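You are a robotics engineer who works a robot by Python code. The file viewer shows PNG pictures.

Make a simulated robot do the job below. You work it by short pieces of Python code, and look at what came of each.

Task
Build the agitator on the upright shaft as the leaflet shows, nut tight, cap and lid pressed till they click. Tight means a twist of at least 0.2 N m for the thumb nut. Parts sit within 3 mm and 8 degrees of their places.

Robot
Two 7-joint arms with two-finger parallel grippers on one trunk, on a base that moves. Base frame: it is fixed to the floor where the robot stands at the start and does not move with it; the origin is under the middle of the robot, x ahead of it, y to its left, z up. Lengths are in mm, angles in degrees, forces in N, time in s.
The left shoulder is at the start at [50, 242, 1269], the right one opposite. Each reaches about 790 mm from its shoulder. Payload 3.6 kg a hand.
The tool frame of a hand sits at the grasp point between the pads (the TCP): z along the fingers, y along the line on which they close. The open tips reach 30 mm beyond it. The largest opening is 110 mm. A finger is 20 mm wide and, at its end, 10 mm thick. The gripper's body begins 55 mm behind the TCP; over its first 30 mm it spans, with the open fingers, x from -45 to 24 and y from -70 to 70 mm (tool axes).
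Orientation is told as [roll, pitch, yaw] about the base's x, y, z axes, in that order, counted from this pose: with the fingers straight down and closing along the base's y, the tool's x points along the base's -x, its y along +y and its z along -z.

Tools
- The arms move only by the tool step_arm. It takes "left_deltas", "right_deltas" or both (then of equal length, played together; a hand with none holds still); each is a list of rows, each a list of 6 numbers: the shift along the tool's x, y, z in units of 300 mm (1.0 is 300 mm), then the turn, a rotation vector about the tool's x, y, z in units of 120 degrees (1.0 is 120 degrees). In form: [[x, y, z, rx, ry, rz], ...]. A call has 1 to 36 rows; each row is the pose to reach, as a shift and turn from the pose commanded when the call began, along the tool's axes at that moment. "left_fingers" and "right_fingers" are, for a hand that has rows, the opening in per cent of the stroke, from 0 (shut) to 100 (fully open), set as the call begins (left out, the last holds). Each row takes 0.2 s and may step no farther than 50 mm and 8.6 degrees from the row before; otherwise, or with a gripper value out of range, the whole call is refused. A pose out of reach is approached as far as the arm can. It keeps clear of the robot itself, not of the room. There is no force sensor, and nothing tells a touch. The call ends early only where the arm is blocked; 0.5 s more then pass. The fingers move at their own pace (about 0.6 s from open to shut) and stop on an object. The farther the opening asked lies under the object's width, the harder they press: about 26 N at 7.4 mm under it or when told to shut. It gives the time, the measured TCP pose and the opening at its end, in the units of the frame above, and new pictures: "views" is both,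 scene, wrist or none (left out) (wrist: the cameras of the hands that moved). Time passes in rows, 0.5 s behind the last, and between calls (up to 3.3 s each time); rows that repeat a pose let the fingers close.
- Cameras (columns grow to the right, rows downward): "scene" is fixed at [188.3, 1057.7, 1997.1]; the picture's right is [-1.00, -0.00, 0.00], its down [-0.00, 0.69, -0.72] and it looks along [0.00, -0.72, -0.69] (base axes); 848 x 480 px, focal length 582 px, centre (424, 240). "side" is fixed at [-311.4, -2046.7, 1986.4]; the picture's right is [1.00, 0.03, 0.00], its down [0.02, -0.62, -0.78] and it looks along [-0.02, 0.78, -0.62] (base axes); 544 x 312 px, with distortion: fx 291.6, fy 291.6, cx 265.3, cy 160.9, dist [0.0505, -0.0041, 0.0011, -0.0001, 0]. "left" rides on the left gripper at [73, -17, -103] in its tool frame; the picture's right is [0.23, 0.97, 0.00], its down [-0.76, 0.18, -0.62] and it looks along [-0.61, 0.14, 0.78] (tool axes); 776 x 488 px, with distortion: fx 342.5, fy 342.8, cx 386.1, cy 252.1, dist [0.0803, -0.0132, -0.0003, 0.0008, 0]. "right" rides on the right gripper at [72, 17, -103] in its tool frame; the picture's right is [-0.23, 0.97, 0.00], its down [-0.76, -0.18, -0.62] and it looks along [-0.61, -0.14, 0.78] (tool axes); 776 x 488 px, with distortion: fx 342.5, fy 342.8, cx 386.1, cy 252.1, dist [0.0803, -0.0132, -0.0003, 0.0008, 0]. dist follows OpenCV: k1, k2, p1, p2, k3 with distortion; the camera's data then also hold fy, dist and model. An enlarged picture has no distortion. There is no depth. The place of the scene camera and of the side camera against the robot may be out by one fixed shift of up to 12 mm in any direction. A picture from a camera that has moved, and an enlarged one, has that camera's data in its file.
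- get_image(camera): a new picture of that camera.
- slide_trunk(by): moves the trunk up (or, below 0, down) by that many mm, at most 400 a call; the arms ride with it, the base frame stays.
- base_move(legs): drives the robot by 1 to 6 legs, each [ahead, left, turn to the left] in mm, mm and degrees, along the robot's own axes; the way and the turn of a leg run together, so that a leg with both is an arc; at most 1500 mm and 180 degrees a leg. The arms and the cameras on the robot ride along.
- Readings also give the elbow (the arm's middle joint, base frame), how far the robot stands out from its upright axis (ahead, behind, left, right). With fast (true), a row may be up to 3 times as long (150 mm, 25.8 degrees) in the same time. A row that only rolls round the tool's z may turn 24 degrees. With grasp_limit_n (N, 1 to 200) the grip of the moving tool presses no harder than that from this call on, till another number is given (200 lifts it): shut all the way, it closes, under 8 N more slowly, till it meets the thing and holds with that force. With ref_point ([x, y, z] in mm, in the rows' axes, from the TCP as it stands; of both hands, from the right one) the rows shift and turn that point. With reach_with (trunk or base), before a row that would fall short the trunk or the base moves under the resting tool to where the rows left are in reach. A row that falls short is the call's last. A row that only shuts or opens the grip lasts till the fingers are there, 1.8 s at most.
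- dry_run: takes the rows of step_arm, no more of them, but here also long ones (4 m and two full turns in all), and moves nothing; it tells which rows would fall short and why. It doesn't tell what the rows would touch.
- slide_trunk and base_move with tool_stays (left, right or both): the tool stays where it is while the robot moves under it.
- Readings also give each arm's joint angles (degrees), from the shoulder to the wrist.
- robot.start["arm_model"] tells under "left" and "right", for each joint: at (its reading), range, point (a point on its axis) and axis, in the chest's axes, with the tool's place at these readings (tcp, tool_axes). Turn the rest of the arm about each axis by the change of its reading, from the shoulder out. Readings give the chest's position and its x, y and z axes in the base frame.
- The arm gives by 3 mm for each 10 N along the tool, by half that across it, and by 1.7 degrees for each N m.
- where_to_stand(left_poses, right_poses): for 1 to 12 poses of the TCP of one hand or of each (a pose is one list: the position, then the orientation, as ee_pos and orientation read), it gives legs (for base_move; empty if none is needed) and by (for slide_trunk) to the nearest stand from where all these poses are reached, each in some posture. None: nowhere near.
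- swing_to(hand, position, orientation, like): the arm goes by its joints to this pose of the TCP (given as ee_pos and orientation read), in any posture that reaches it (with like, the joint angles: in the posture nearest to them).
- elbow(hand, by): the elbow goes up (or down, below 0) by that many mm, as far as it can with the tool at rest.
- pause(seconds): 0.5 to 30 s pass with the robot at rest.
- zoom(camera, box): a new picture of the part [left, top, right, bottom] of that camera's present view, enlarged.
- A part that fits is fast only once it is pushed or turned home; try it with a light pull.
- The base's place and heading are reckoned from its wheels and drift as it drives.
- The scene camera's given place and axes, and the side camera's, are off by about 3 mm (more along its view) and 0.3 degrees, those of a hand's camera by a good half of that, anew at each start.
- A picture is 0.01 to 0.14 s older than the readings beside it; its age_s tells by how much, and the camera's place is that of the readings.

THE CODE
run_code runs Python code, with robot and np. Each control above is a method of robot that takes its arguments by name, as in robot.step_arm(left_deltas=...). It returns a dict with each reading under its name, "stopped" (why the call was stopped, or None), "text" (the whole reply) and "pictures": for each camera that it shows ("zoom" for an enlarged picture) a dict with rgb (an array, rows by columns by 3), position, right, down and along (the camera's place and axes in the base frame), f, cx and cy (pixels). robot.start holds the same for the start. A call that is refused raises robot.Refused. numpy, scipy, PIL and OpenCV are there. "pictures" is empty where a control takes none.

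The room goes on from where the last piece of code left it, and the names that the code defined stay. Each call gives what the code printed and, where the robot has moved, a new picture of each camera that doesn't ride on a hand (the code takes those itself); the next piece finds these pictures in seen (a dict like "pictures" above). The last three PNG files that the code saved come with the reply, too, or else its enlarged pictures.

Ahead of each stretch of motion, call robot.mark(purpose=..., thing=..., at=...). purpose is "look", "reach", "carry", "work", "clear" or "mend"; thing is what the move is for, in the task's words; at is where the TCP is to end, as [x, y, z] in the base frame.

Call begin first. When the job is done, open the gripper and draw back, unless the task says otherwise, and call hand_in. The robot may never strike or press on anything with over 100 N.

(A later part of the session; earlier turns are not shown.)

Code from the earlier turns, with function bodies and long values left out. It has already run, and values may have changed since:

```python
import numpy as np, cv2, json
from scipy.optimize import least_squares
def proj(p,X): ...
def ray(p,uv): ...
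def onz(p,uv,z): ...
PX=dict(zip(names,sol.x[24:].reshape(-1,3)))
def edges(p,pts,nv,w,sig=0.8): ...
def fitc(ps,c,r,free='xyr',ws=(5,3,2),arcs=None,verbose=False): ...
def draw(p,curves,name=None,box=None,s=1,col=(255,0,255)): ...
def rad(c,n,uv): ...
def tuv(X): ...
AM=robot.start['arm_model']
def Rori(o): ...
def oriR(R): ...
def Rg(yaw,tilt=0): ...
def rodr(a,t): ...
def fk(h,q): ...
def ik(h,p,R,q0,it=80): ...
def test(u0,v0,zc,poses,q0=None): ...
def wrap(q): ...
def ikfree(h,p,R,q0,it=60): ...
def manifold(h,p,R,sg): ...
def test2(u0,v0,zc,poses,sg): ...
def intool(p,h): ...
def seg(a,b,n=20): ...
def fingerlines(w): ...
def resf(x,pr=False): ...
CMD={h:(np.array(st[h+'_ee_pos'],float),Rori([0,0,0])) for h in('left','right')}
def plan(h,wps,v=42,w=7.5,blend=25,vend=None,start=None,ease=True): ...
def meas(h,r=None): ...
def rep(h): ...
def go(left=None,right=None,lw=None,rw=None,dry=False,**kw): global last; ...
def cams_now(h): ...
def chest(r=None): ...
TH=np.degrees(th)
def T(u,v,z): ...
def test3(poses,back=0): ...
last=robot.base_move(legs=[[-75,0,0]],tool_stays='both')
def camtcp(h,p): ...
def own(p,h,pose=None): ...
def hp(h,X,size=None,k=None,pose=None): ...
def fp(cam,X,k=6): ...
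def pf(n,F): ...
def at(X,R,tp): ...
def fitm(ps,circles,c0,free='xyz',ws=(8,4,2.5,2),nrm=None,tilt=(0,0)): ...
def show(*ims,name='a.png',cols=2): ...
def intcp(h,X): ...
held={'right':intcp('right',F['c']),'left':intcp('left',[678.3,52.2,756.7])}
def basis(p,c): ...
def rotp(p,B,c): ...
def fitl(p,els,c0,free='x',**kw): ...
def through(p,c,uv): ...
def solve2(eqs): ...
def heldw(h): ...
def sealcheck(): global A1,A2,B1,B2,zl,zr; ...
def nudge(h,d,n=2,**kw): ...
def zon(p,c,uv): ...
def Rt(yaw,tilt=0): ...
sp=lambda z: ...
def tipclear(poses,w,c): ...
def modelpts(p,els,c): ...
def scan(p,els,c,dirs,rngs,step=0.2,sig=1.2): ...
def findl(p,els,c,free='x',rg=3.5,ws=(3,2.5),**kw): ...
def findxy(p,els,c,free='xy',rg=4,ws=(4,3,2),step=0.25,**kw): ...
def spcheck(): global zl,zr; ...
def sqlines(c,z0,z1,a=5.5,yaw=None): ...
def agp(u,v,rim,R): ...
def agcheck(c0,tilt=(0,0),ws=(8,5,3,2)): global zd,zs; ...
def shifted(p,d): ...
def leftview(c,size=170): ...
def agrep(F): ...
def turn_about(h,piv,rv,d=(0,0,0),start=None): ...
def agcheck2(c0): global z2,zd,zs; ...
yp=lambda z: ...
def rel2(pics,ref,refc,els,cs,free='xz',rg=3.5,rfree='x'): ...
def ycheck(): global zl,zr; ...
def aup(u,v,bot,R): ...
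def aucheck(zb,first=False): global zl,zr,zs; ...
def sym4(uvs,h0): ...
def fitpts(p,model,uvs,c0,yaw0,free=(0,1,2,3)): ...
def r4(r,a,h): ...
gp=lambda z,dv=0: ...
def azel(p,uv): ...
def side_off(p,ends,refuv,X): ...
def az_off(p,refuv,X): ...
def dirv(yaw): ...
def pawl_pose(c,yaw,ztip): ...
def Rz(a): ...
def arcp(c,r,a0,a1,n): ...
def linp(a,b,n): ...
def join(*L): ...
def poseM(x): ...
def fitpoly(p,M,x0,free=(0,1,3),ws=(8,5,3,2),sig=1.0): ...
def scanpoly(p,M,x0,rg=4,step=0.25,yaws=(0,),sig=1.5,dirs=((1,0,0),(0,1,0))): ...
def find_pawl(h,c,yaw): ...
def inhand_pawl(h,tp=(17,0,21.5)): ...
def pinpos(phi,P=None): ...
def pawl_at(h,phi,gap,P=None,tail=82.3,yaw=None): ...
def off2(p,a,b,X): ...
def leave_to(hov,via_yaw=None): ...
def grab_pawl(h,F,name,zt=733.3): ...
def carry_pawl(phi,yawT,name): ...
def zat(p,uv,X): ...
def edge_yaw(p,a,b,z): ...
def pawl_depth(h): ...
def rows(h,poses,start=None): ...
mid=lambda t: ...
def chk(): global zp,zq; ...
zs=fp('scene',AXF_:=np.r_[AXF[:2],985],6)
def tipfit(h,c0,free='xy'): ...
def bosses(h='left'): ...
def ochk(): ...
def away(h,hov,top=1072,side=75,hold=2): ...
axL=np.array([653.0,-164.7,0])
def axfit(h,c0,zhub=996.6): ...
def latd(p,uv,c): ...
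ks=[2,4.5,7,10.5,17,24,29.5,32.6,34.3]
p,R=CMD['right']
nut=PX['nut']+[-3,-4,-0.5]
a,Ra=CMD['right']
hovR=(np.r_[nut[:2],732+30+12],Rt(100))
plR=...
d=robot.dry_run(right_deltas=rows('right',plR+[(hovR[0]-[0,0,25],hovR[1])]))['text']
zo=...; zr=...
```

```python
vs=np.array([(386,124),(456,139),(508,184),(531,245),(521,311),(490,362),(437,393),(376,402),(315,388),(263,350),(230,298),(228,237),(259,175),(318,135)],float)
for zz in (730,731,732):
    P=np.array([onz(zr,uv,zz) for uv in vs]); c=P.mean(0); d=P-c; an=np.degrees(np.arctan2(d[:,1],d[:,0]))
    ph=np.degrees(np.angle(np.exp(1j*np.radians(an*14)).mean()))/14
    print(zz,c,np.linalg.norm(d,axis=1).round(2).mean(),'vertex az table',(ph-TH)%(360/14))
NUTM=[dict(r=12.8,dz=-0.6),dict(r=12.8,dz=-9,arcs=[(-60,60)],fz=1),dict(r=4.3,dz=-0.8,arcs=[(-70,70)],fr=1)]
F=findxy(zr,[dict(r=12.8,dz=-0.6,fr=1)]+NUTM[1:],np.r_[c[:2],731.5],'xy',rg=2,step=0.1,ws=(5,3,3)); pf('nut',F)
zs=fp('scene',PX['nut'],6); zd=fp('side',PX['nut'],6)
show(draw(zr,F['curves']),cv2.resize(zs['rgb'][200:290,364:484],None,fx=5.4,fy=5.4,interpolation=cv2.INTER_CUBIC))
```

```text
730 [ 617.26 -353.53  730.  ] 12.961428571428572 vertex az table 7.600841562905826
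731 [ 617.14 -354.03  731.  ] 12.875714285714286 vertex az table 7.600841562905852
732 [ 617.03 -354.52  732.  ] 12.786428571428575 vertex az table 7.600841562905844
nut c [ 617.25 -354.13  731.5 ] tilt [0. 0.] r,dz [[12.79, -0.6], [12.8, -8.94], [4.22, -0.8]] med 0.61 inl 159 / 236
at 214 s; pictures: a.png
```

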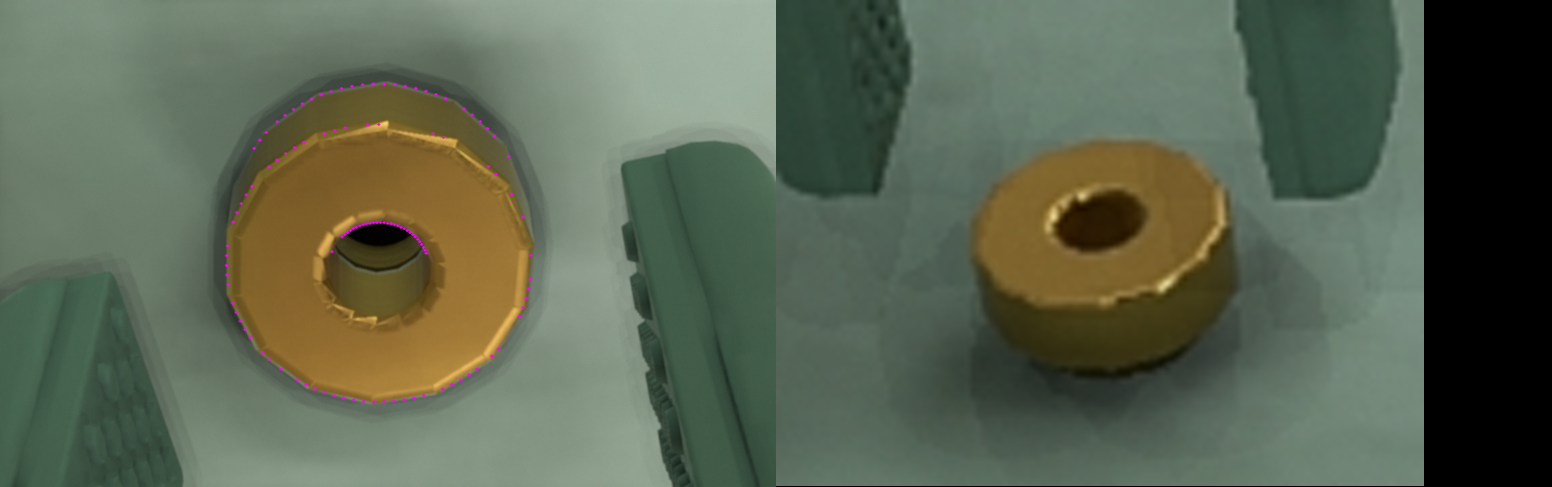

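```python
NUT=np.array([617.2,-354.1,731.6]); gR=(NUT+[0,0,19.3],Rt(110.4))
robot.mark(purpose='reach',thing='thumb nut',at=gR[0].tolist())
go(right=plan('right',[(gR[0]+[0,0,10],gR[1]),gR],v=8,vend=2.5,blend=3,w=4))
NUTM=[dict(r=12.8,dz=-0.6,arcs=[(-60,60),(125,210)]),dict(r=12.8,dz=-8.95,arcs=[(-60,60)]),dict(r=4.22,dz=-0.8,arcs=[(-70,70)])]
zr=hp('right',NUT-[0,0,3],40); F=findxy(zr,NUTM,NUT,'xyz',rg=2.5,step=0.1,ws=(5,3,3)); t=intcp('right',F['c']); print(t,F['med']); ims=[draw(zr,F['curves'])]
if abs(t[0])<0.9 and abs(t[1])<2:
    go(right=[CMD['right']],rw=0,grasp_limit_n=200)
    zr=hp('right',NUT-[0,0,3],40); F=findxy(zr,NUTM,F['c'],'xyz',rg=2,step=0.1,ws=(5,3,3)); held['right']=intcp('right',F['c']); print(held,F['med']); ims.append(draw(zr,F['curves']))
show(*ims)
```

```text
right t 215.9 pos [ 616.5 -355.4  752.7] meas-cmd [-0.7 -1.3  1.8] rot [ 0.13 -0.18  0.05] w 37.8 q [41, 30, -43, 104, 90, -130, -18] elb [371.0, -502.0, 895.0]
[ 0.53  1.48 20.7 ] 0.66
right t 216.6 pos [ 616.4 -355.9  752.3] meas-cmd [-0.8 -1.8  1.4] rot [ 0.13 -0.18  0.05] w 25.0 q [41, 30, -43, 104, 90, -130, -18] elb [370.0, -502.0, 892.0]
{'right': array([-1.07, -0.2 , 20.68])} 0.75
at 217 s; pictures: scene, side, a.png
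```

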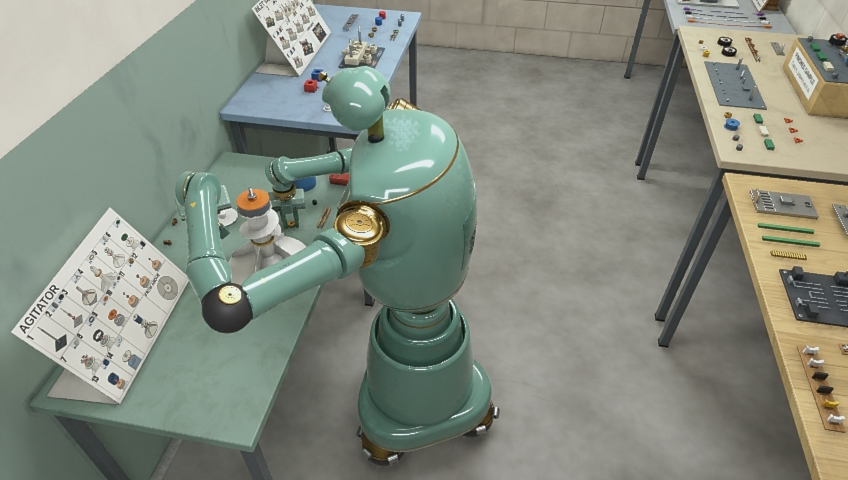

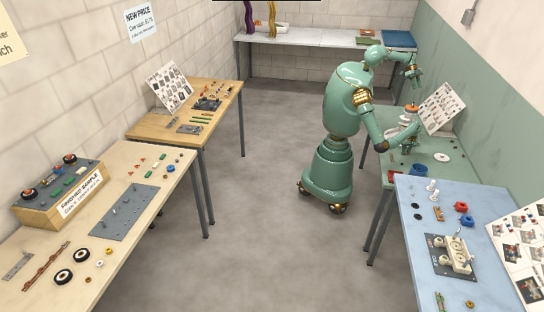

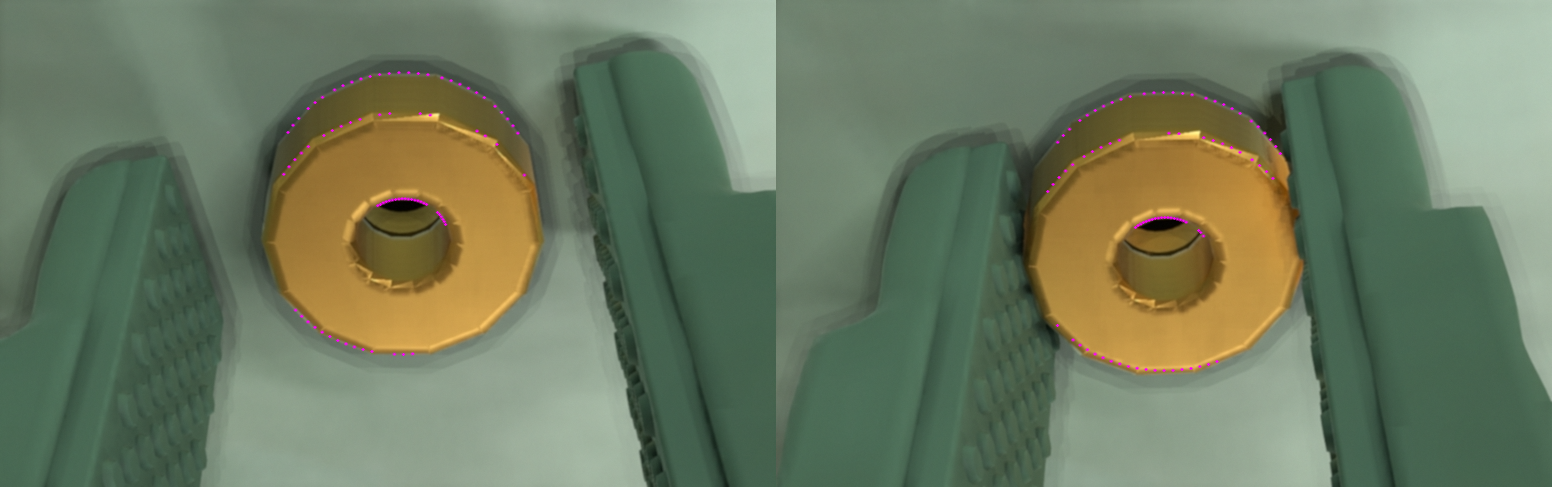

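```python
a,Ra=CMD['right']; held['right']=np.array([-1.0,-0.15,20.6]); axR=np.array([652.8,-165.4,0])
Y0=285
tgR=at(axR+[0,0,1029+4+13.5],Rt(Y0),held['right']); print(tgR[0])
plR=plan('right',[(a+[0,0,45],Rt(120)),(T(-2,-192,900),Rt(170)),(T(0,-150,1010),Rt(220)),(T(0,-65,1074),Rt(262)),(tgR[0]*[1,1,0]+[0,0,1075],tgR[1]),tgR],blend=10,vend=4,w=8.2)
def yawT(R): return (np.degrees(np.arctan2(-R[1,0],-R[0,0]))-TH)%360
for p,R in plR: print(tuv(p).round(),round(yawT(R)),'cam',tuv(p+R@np.array([100,20,-75])).round())
print(robot.dry_run(right_deltas=rows('right',plR+[(tgR[0]-[0,0,33],tgR[1])]))['text'],len(plR))
```

```text
[ 652.87 -164.39 1067.1 ]
[  -1. -197.  766.] 114 cam [  21. -296.  841.]
[  -1. -197.  795.] 120 cam [  32. -293.  870.]
[  -1. -196.  813.] 128 cam [  45. -287.  888.]
[  -1. -195.  830.] 136 cam [  57. -279.  905.]
[  -1. -194.  847.] 144 cam [  68. -269.  922.]
[  -2. -194.  863.] 152 cam [  78. -258.  938.]
[  -2. -193.  880.] 161 cam [  86. -245.  955.]
[  -2. -192.  897.] 169 cam [  92. -231.  972.]
[  -2. -186.  915.] 177 cam [  97. -212.  990.]
[  -1. -180.  932.] 185 cam [ 100. -191. 1007.]
[  -1. -173.  950.] 193 cam [ 101. -170. 1025.]
[  -1. -166.  968.] 201 cam [ 100. -149. 1043.]
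[  -0. -159.  986.] 209 cam [  97. -128. 1061.]
[  -0. -152. 1004.] 217 cam [  92. -108. 1079.]
[   0. -140. 1018.] 225 cam [  85.  -83. 1093.]
[  -0. -123. 1030.] 233 cam [  76.  -55. 1105.]
[  -0. -107. 1043.] 241 cam [  66.  -29. 1118.]
[  -0.  -90. 1055.] 249 cam [  54.   -4. 1130.]
[   0.  -74. 1067.] 257 cam [  41.   19. 1142.]
[  -0.  -55. 1074.] 266 cam [  28.   43. 1149.]
[  -0.  -34. 1075.] 274 cam [  13.   67. 1150.]
[  -0.  -20. 1075.] 279 cam [   4.   81. 1150.]
[  -1.  -12. 1075.] 282 cam [  -2.   90. 1150.]
[  -1.   -7. 1075.] 284 cam [  -5.   95. 1150.]
[  -1.   -4. 1071.] 285 cam [  -7.   98. 1146.]
[  -1.   -4. 1067.] 285 cam [  -7.   98. 1142.]
every row is in reach 26
at 217 s; pictures: scene, side
```

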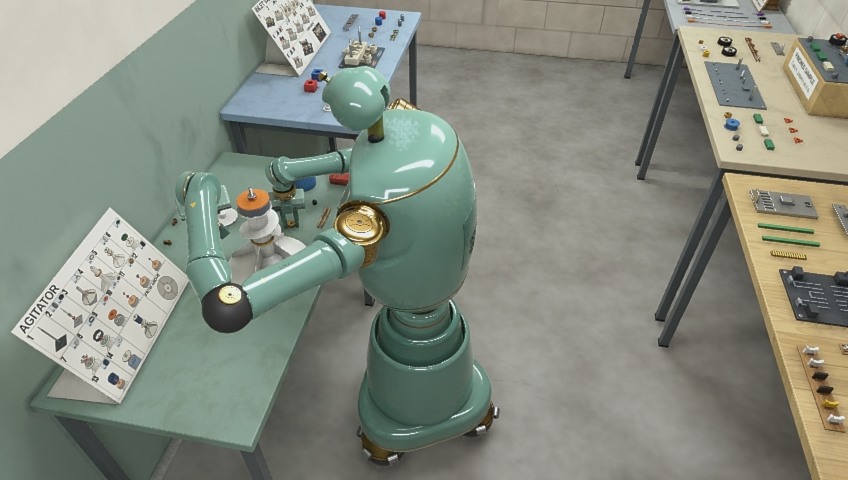

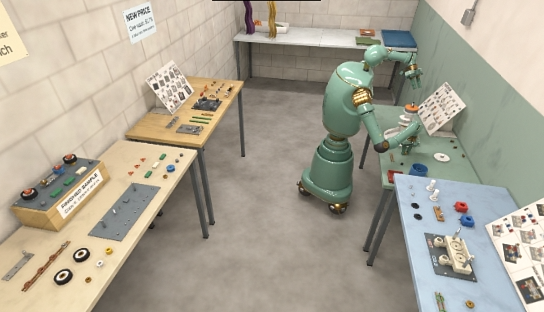

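```python
robot.mark(purpose='carry',thing='thumb nut',at=tgR[0].tolist()); go(right=plR)
zr=hp('right',heldw('right')-[0,0,16],50); zo=hp('left',axL+[0,0,1030],50); zs=fp('scene',AXF_+[0,0,45],6)
F=findxy(zr,NUTM,heldw('right'),'xy',rg=2,step=0.1,ws=(5,3,3)); print(intcp('right',F['c']),F['med'])
show(draw(zr,F['curves']),zo['rgb'],zs['rgb'],hp('right',axR+[0,0,1000],100)['rgb'])
```

```text
right t 222.2 pos [ 650.9 -165.1 1067.8] meas-cmd [-2.  -0.7  0.7] rot [0.4  0.03 0.05] w 24.9 q [106, 9, -72, 91, 149, -140, -148] elb [542.0, -415.0, 1161.0]
[-0.98 -0.05 20.6 ] 0.8
at 222 s; pictures: scene, side, a.png
```

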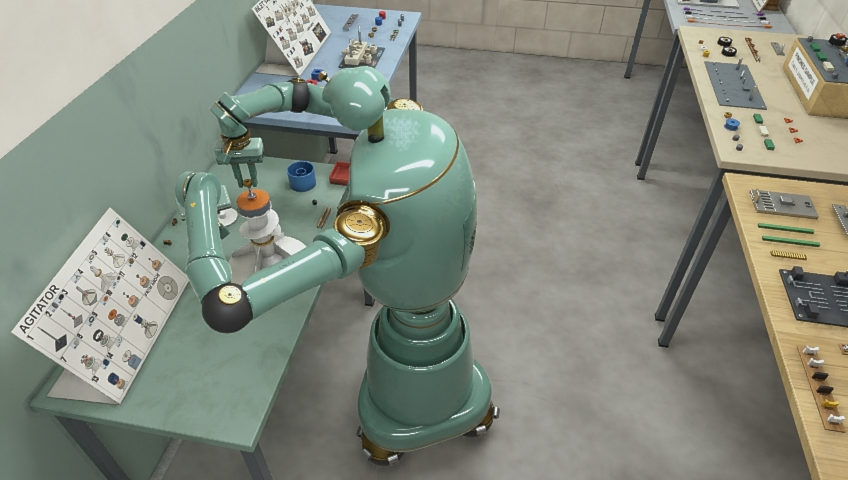

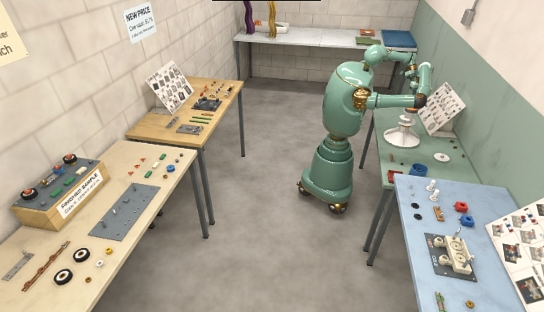

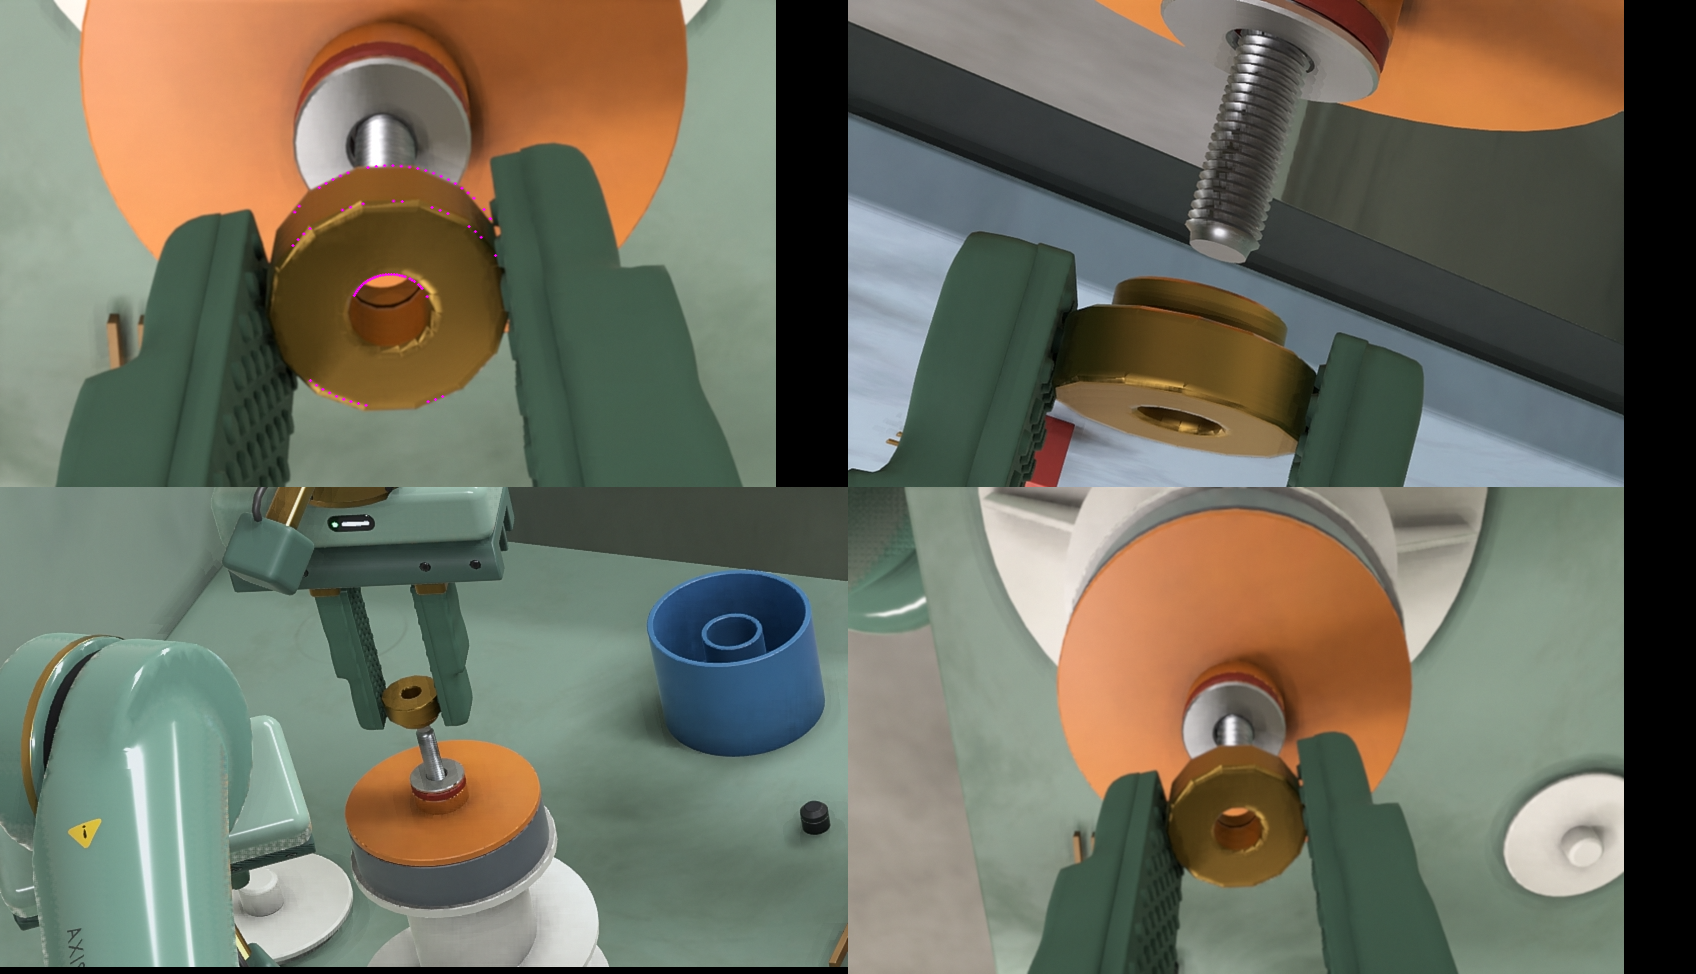

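```python
Ft=findxy(zo,[dict(r=2.93)],onz(zo,(1219-848,251),1030),'xy',rg=1.5,step=0.1,ws=(4,3,2)); 
# put the tip at the known range from the left camera
tipuv=proj(zo,Ft['c'])[0]; zt=zat(zo,tipuv,axL); TIPL=onz(zo,tipuv,zt); print('tip L',TIPL)
NL=[dict(r=8.95,arcs=[(-80,80)],fr=1),dict(r=12.8,dz=13.3,arcs=[(110,250)],fz=1),dict(r=12.8,dz=4.3,arcs=[(-60,60)],fz=1),dict(r=4.3,dz=13.3,fz=1)]
Nl=findl(zo,NL[:1],TIPL+[0,0,5.5],'xz',rg=3); pf('collar',Nl); print('lateral nut-tip',(Nl['c']-TIPL)@Nl['B'][:,0],Nl['B'][:,0],'gap',Nl['c'][2]-TIPL[2])
for nm,uv in [('collar l',(1113.5-848,300)),('collar r',(1286-848,338)),('hole l',(1132-848,410)),('hole r',(1226-848,430)),('top far',(1175-848,446))]: print(nm,np.round(latd(zo,uv,TIPL),2))
Rr=CMD['right'][1]
for zz in (999,1000,1001):
    Ws=findxy(zr,[dict(r=11.9,dz=-0.83,arcs=[(-80,80)]),dict(r=4.56,dz=-0.3,arcs=[(-80,80)])],axR+[0,0,zz],'xy',rg=2.5,step=0.1,ws=(4,3,2)); print(zz,Ws['c'],Rr.T@(Ws['c']-F['c']),Ws['med'])
Th=findl(zr,[dict(r=3.7,side=(2,10),fr=1)],axR+[0,0,1000],'x',rg=2); pf('thread',Th); print(Rr.T@(Th['c']-F['c']))
show(draw(zo,Ft['curves']+Nl['curves']),draw(zr,Ws['curves']+Th['curves']),hp('right',axR+[0,0,1000],20)['rgb'],hp('left',axL+[0,0,1002],25)['rgb'])
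```

```text
tip L [ 651.99 -164.74 1031.2 ]
collar c [ 653.47 -164.68 1038.44] tilt [0. 0.] r,dz [[9.43, 0.0]] med 0.36 inl 49 / 60
lateral nut-tip 1.477804832240621 [1.   0.04 0.  ] gap 7.242565209815666
collar l [  -8.64 1040.65]
collar r [   9.13 1039.04]
hole l [  -3.96 1052.46]
hole r [   5.63 1051.77]
top far [   1.1  1055.19]
999 [ 651.77 -167.28  999.  ] [-1.81 -1.27 47.5 ] 0.49
1000 [ 651.9  -166.94 1000.  ] [-1.48 -1.12 46.5 ] 0.51
1001 [ 651.35 -166.77 1001.  ] [-1.27 -1.66 45.5 ] 0.4
thread c [ 653.87 -165.55 1000.  ] tilt [0. 0.] r,dz [[3.66, 0.0]] med 0.27 inl 49 / 55
[-0.24  0.95 46.5 ]
at 222 s; pictures: a.png
```

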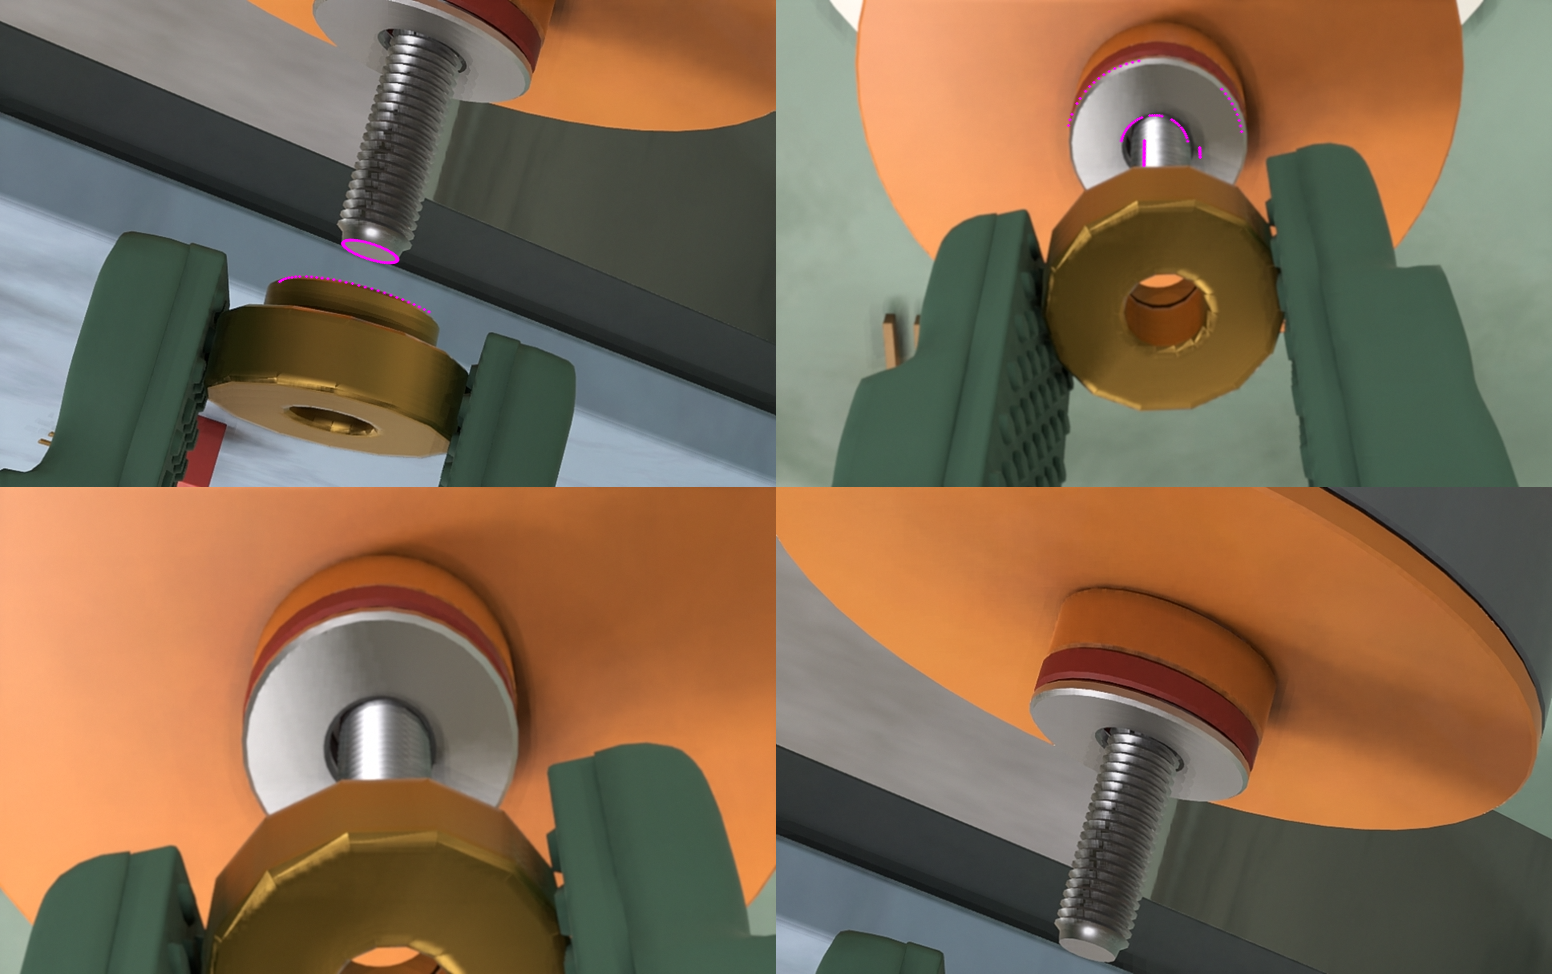

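```python
zw=hp('right',axR+[0,0,992],100)
Fd=findxy(zw,[dict(r=43,dz=-8.6,arcs=[(-105,-60),(60,105)]),dict(r=43,dz=-8.3,arcs=[(-55,55)])],axR+[0,-1,994],'xyz',rg=3,step=0.2,ws=(4,3,2)); pf('disc',Fd); print(Rr.T@(Fd['c']-F['c']))
zz_=hp('right',axR+[0,0,1000],20)
def fitcirc_pts(p,items,c0,free=3):
    def f(v):
        c=np.r_[v,c0[len(v):]]; return [np.linalg.norm((onz(p,uv,c[2]+dz)-c)[:2])-r for uv,r,dz in items]
    s=least_squares(f,np.array(c0[:free],float)); return np.r_[s.x,c0[free:]],np.round(s.fun,2)
pts=[((243,745-487),12,-0.8),((519,740-487),12,-0.8),((380,607-487),12,-1.4),((323,748-487),5.0,0),((443,745-487),5.0,0)]
for zz in (997,998,999,1000):
    c,e=fitcirc_pts(zz_,pts,axR+[0,0,zz],2); print(c,e,Rr.T@(c-F['c']))
    c,e=fitcirc_pts(zz_,[((340,770-487),3.85,7),((433,770-487),3.85,7)],np.r_[c[:2],zz],2); print('  thread',Rr.T@(c-F['c']))
zs=fp('scene',AXF_+[0,0,45],6)
show(draw(zw,Fd['curves']),cv2.resize(zs['rgb'][170:320,340:500],None,fx=3.2,fy=3.2,interpolation=cv2.INTER_CUBIC))
```

```text
disc c [ 652.11 -165.83  995.61] tilt [0. 0.] r,dz [[43.0, -8.6], [43.0, -8.3]] med 0.31 inl 93 / 97
[-0.39 -0.83 50.89]
[ 651.85 -168.2   997.  ] [0.43 0.24 0.01 0.25 0.44] [-2.73 -1.27 49.5 ]
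  thread [-1.94 -0.7  49.5 ]
[ 651.9  -167.82  998.  ] [0.35 0.17 0.   0.22 0.41] [-2.35 -1.18 48.5 ]
  thread [-1.49 -0.6  48.5 ]
[ 651.96 -167.44  999.  ] [ 0.28  0.1  -0.01  0.19  0.38] [-1.98 -1.1  47.5 ]
  thread [-1.04 -0.5  47.5 ]
[ 652.01 -167.06 1000.  ] [ 0.21  0.03 -0.02  0.16  0.35] [-1.61 -1.02 46.5 ]
  thread [-0.6 -0.4 46.5]
at 222 s; pictures: a.png
```

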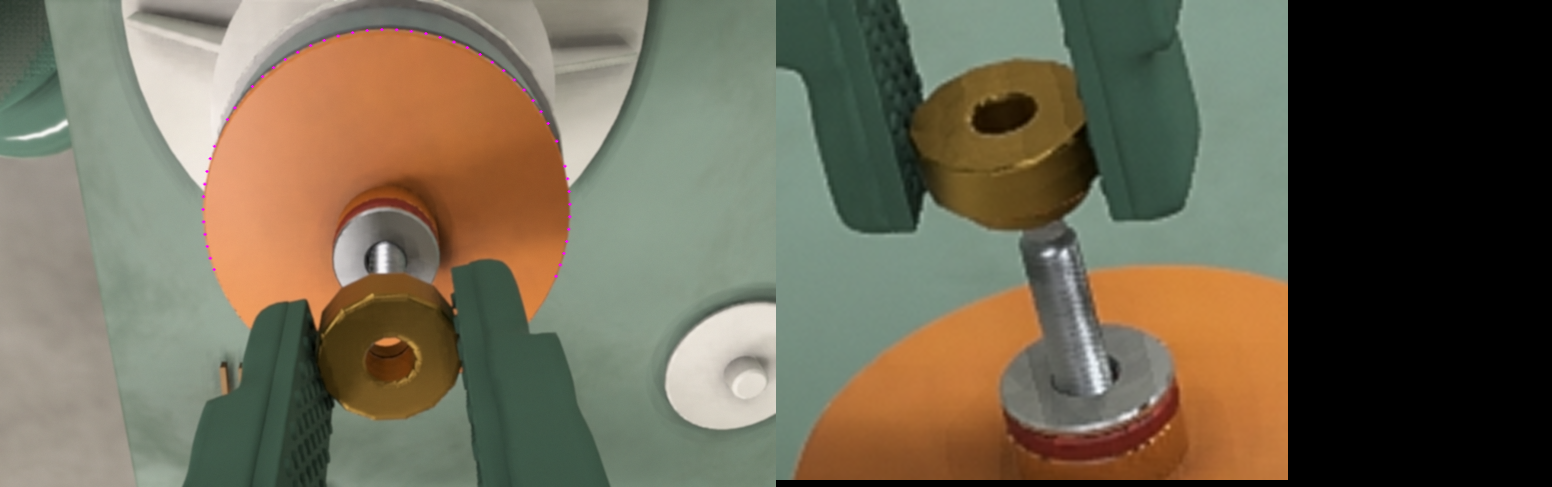

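```python
zo2=hp('left',axL+[0,0,1026],60)
nl=np.r_[TIPL[:2]+[0.4,0.],0]
im=zo2['rgb'].copy(); cur=[]
# right hand model in the left frame
def tw(q,dz): return np.r_[nl[:2],1052.1+dz]+Rr@(np.array(q,float)-held['right'])
for s in (-1,1):
    cur.append(np.array([tw((9.5,s*y,30),0) for y in np.linspace(13,21,9)]))
Sl=findl(zo2,[dict(r=11.6,arcs=[(110,250)]),dict(r=11.6,arcs=[(-70,70)])],np.r_[TIPL[:2],1002.5],'xz',rg=2); pf('steel',Sl)
Nt=findl(zo2,[dict(r=12.2,arcs=[(130,230)]),dict(r=12.3,arcs=[(-50,50)])],np.r_[nl[:2],1052],'xz',rg=1.5); pf('nut top',Nt)
show(cv2.resize(draw(zo2,cur+Sl['curves']+Nt['curves'])[:,130:650],None,fx=2,fy=2,interpolation=cv2.INTER_CUBIC))
```

```text
steel c [ 651.51 -164.76 1004.56] tilt [0. 0.] r,dz [[11.6, 0.0], [11.6, 0.0]] med 0.3 inl 76 / 83
nut top c [ 654.54 -164.65 1052.16] tilt [0. 0.] r,dz [[12.2, 0.0], [12.3, 0.0]] med 0.43 inl 46 / 63
at 222 s; pictures: a.png
```

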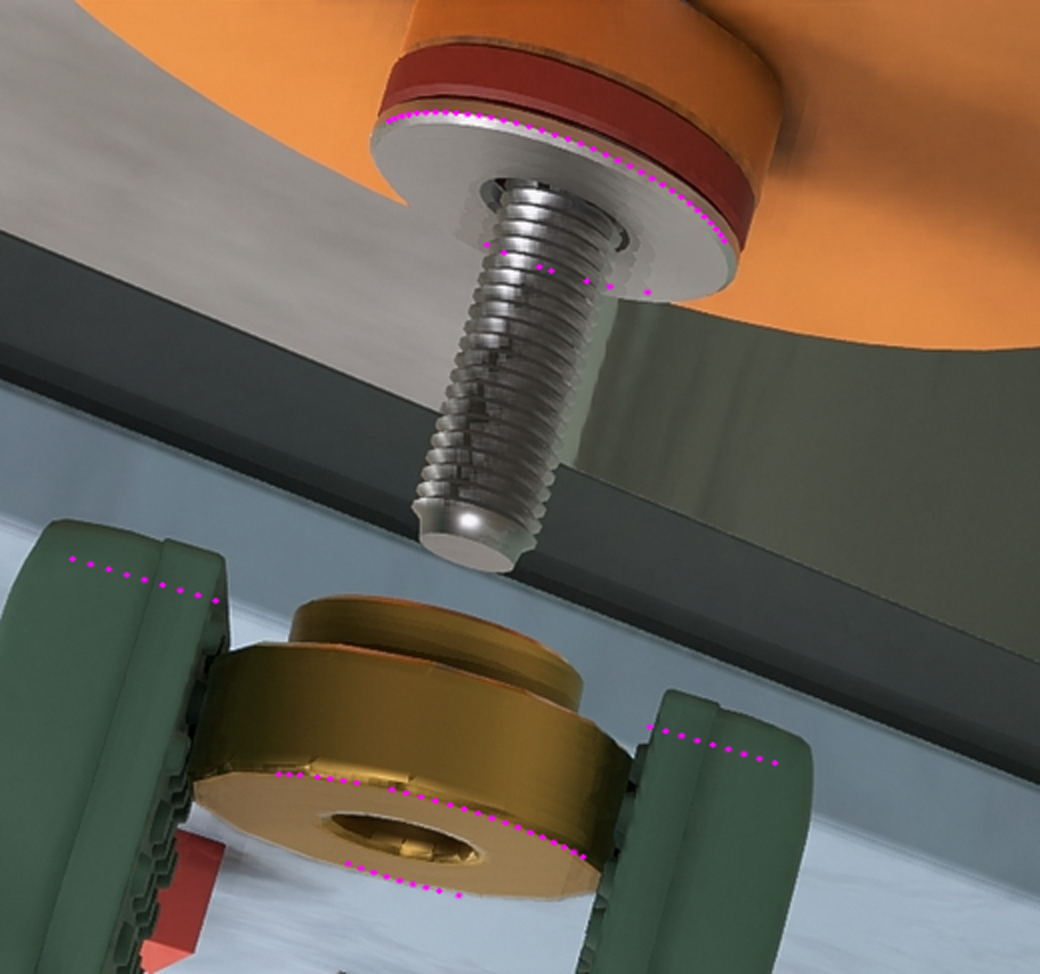

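```python
def reltri(obs,ref0):
    """obs: (pic, uv of reference point, uv of target point); each camera is shifted so that its ref ray passes through ref0"""
    A=np.zeros((3,3));b=np.zeros(3);L=[]
    for p,ur,ut in obs:
        d=ray(p,ur); D=np.linalg.norm(ref0-p['position']); o=ref0-d*D; t=ray(p,ut); M=np.eye(3)-np.outer(t,t); A+=M; b+=M@o; L.append((o,M))
    X=np.linalg.solve(A,b); return X-ref0,[round(float(np.linalg.norm(M@(X-o))),2) for o,M in L]
Ss=findl(zs,[dict(r=11.8,dz=-0.4,arcs=[(-110,-40),(40,110)]),dict(r=11.6,arcs=[(110,150),(210,250)])],onz(zs,(340+(1087-776)/3.2,170+378/3.2),1000),'xz',rg=1.5); pf('s steel',Ss)
Sn=findl(zs,[dict(r=12.3,arcs=[(-45,45),(130,230)])],onz(zs,(340+(1004-776)/3.2,170+113/3.2),1048),'xz',rg=1.2); pf('s nut',Sn)
cw,e=fitcirc_pts(zz_,pts,axR+[0,0,1002.5],2); print(e)
Nt2=np.r_[TIPL[:2]+[0.25,0],Nt['c'][2]]
obs=[(zo2,proj(zo2,Sl['c'])[0],proj(zo2,Nt2)[0]),(zs,proj(zs,Ss['c'])[0],proj(zs,Sn['c'])[0]),(zr,proj(zr,cw)[0],proj(zr,F['c'])[0])]
for o in (obs,obs[:2],[obs[0],obs[2]]):
    d,e=reltri(o,np.array([652.,-166.5,999])); print('nut-washer',d,'tool',Rr.T@d,e)
show(cv2.resize(draw(zs,Ss['curves']+Sn['curves'])[170:320,340:500],None,fx=5,fy=5,interpolation=cv2.INTER_CUBIC))
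```

```text
s steel c [ 655.5  -163.89 1000.62] tilt [0. 0.] r,dz [[11.8, -0.4], [11.6, 0.0]] med 0.28 inl 105 / 110
s nut c [ 656.61 -162.65 1048.01] tilt [0. 0.] r,dz [[12.3, 0.0]] med 0.28 inl 79 / 92
[ 0.04 -0.14 -0.02  0.09  0.27]
nut-washer [ 0.73  3.01 48.82] tool [  2.95   0.96 -48.82] [0.17, 0.27, 0.38]
nut-washer [ 0.53  3.03 48.91] tool [  2.98   0.76 -48.91] [0.12, 0.12]
nut-washer [ 0.86  3.23 48.99] tool [  3.15   1.11 -48.99] [0.24, 0.24]
at 222 s; pictures: a.png
```

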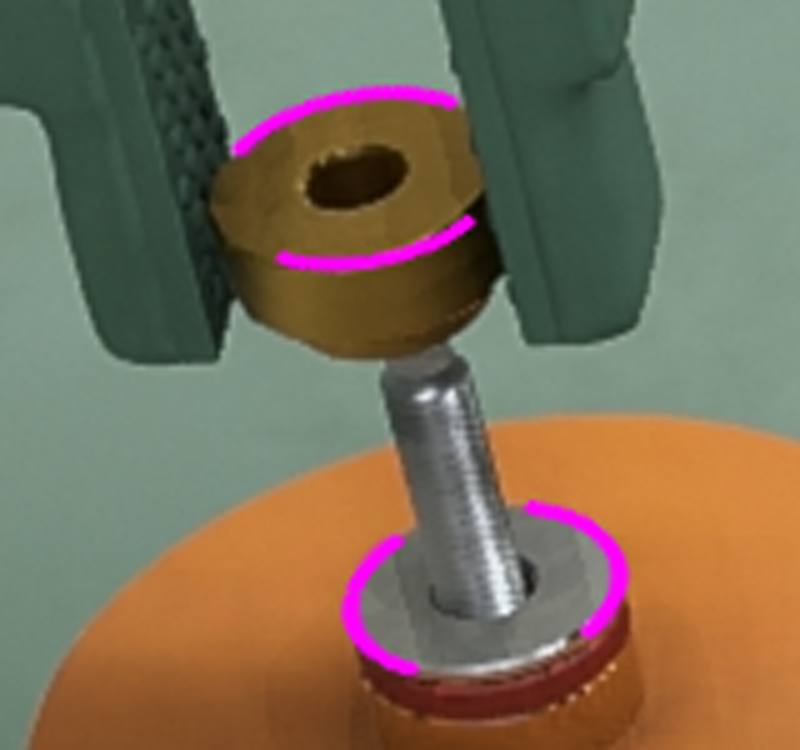

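```python
p,R=CMD['right']; d=R@np.array([-2.25,-0.4,0])
robot.mark(purpose='carry',thing='thumb nut',at=(p+d-[0,0,5]).tolist())
go(right=[(p+d*0.6-[0,0,1.5],R),(p+d-[0,0,3.8],R),(p+d-[0,0,5],R)])
SL0=Sl['c'].copy(); SS0=Ss['c'].copy(); N_={'l':Nt2.copy(),'s':Sn['c'].copy(),'p':p.copy()}
def nutrel(show_=True):
    global zo2,zs,zr
    p,R=CMD['right']; dd=p-N_['p']
    zo2=hp('left',axL+[0,0,1026],60); zs=fp('scene',AXF_+[0,0,45],6); zr=hp('right',heldw('right')-[0,0,16],50)
    a=findl(zo2,[dict(r=12.2,arcs=[(130,230)]),dict(r=12.3,arcs=[(-50,50)]),dict(r=8.9,dz=-11.5,side=(-1,1))],N_['l']+dd,'xz',rg=2)
    b=findl(zs,[dict(r=12.3,arcs=[(-45,45),(130,230)])],N_['s']+dd,'xz',rg=1.5)
    F=findxy(zr,NUTM,heldw('right'),'xy',rg=2,step=0.1,ws=(5,3,3))
    W=findxy(zr,[dict(r=12,dz=-0.8,arcs=[(-100,-50),(50,100)]),dict(r=12,dz=-1.4,arcs=[(-30,30)])],cw,'xy',rg=2,step=0.1,ws=(4,3,2))
    obs=[(zo2,proj(zo2,SL0)[0],proj(zo2,a['c'])[0]),(zs,proj(zs,SS0)[0],proj(zs,b['c'])[0]),(zr,proj(zr,W['c'])[0],proj(zr,F['c'])[0])]
    for o in (obs,obs[:2],[obs[0],obs[2]]):
        d,e=reltri(o,np.array([652.,-166.5,999])); print('nut-washer tool',R.T@d,e)
    print('in hand',intcp('right',F['c']))
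    show(draw(zo2,a['curves']),draw(zr,F['curves']+W['curves']),cv2.resize(draw(zs,b['curves'])[170:320,340:500],None,fx=3.2,fy=3.2,interpolation=cv2.INTER_CUBIC))
nutrel()
for nm,uv in []: pass
```

```text
right t 223.2 pos [ 650.  -166.3 1063.2] meas-cmd [-2.6  0.4  1.1] rot [ 0.39  0.13 -0.05] w 24.9 q [105, 10, -72, 92, 148, -140, -148] elb [543.0, -418.0, 1156.0]
nut-washer tool [  0.9    0.03 -43.23] [0.36, 0.39, 0.67]
nut-washer tool [  1.17  -0.33 -43.46] [0.13, 0.13]
nut-washer tool [  1.19   0.25 -43.49] [0.48, 0.48]
in hand [-0.98  0.04 20.6 ]
at 223 s; pictures: scene, side, a.png
```

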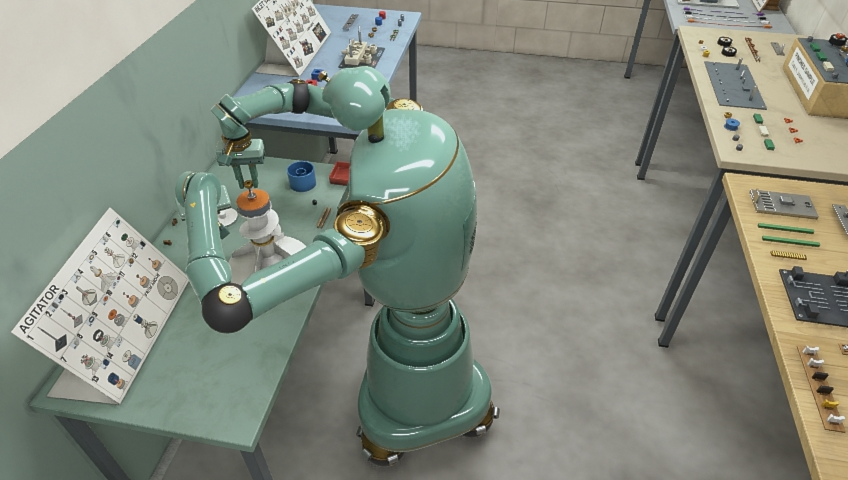

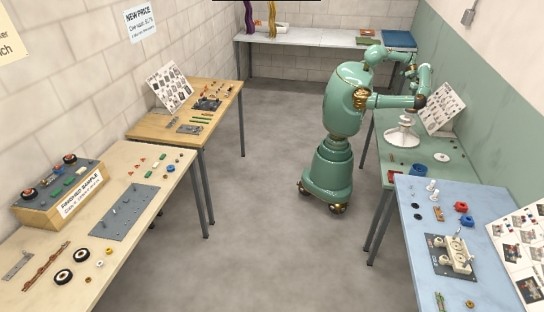

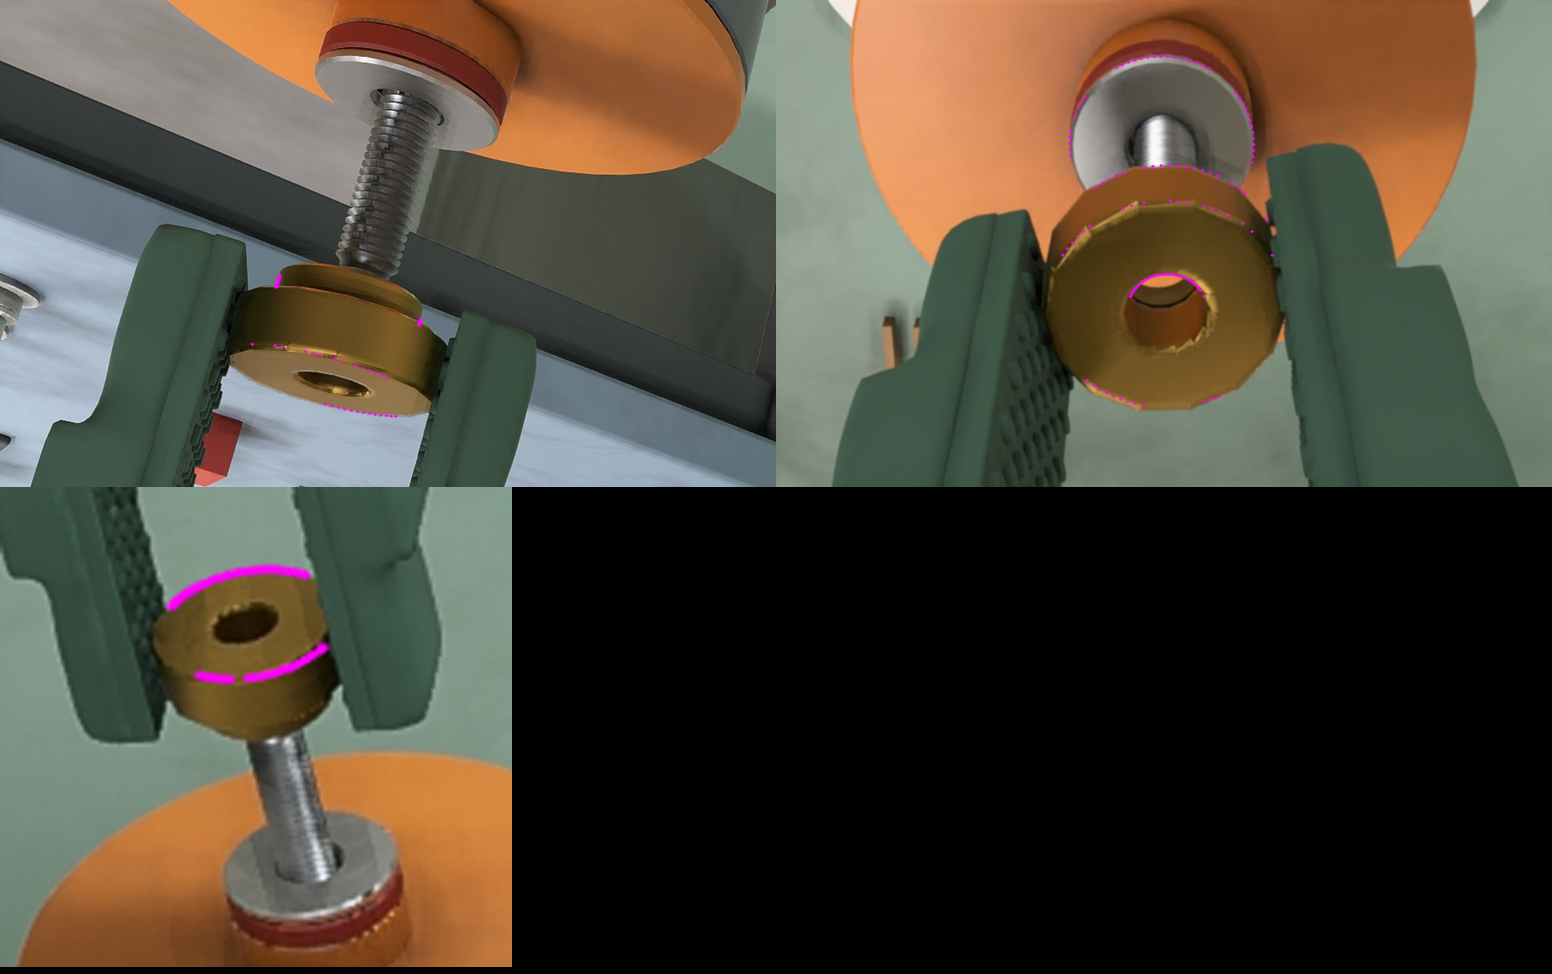

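```python
p,R=CMD['right']; d=R@np.array([-0.45,0.35,0])
go(right=[(p+d-[0,0,k],R) for k in (1,2.5,4,5.5,7)])
nutrel()
```

```text
right t 224.4 pos [ 651.7 -166.5 1058. ] meas-cmd [-1.3  0.6  2.9] rot [0.49 0.14 0.05] w 24.9 q [104, 10, -71, 92, 147, -140, -148] elb [543.0, -418.0, 1150.0]
nut-washer tool [  0.27   1.32 -36.94] [0.29, 0.42, 0.64]
nut-washer tool [  0.26   1.   -37.06] [0.16, 0.16]
nut-washer tool [  0.62   1.56 -37.22] [0.42, 0.42]
in hand [-1.07  0.11 20.6 ]
at 224 s; pictures: scene, side, a.png
```

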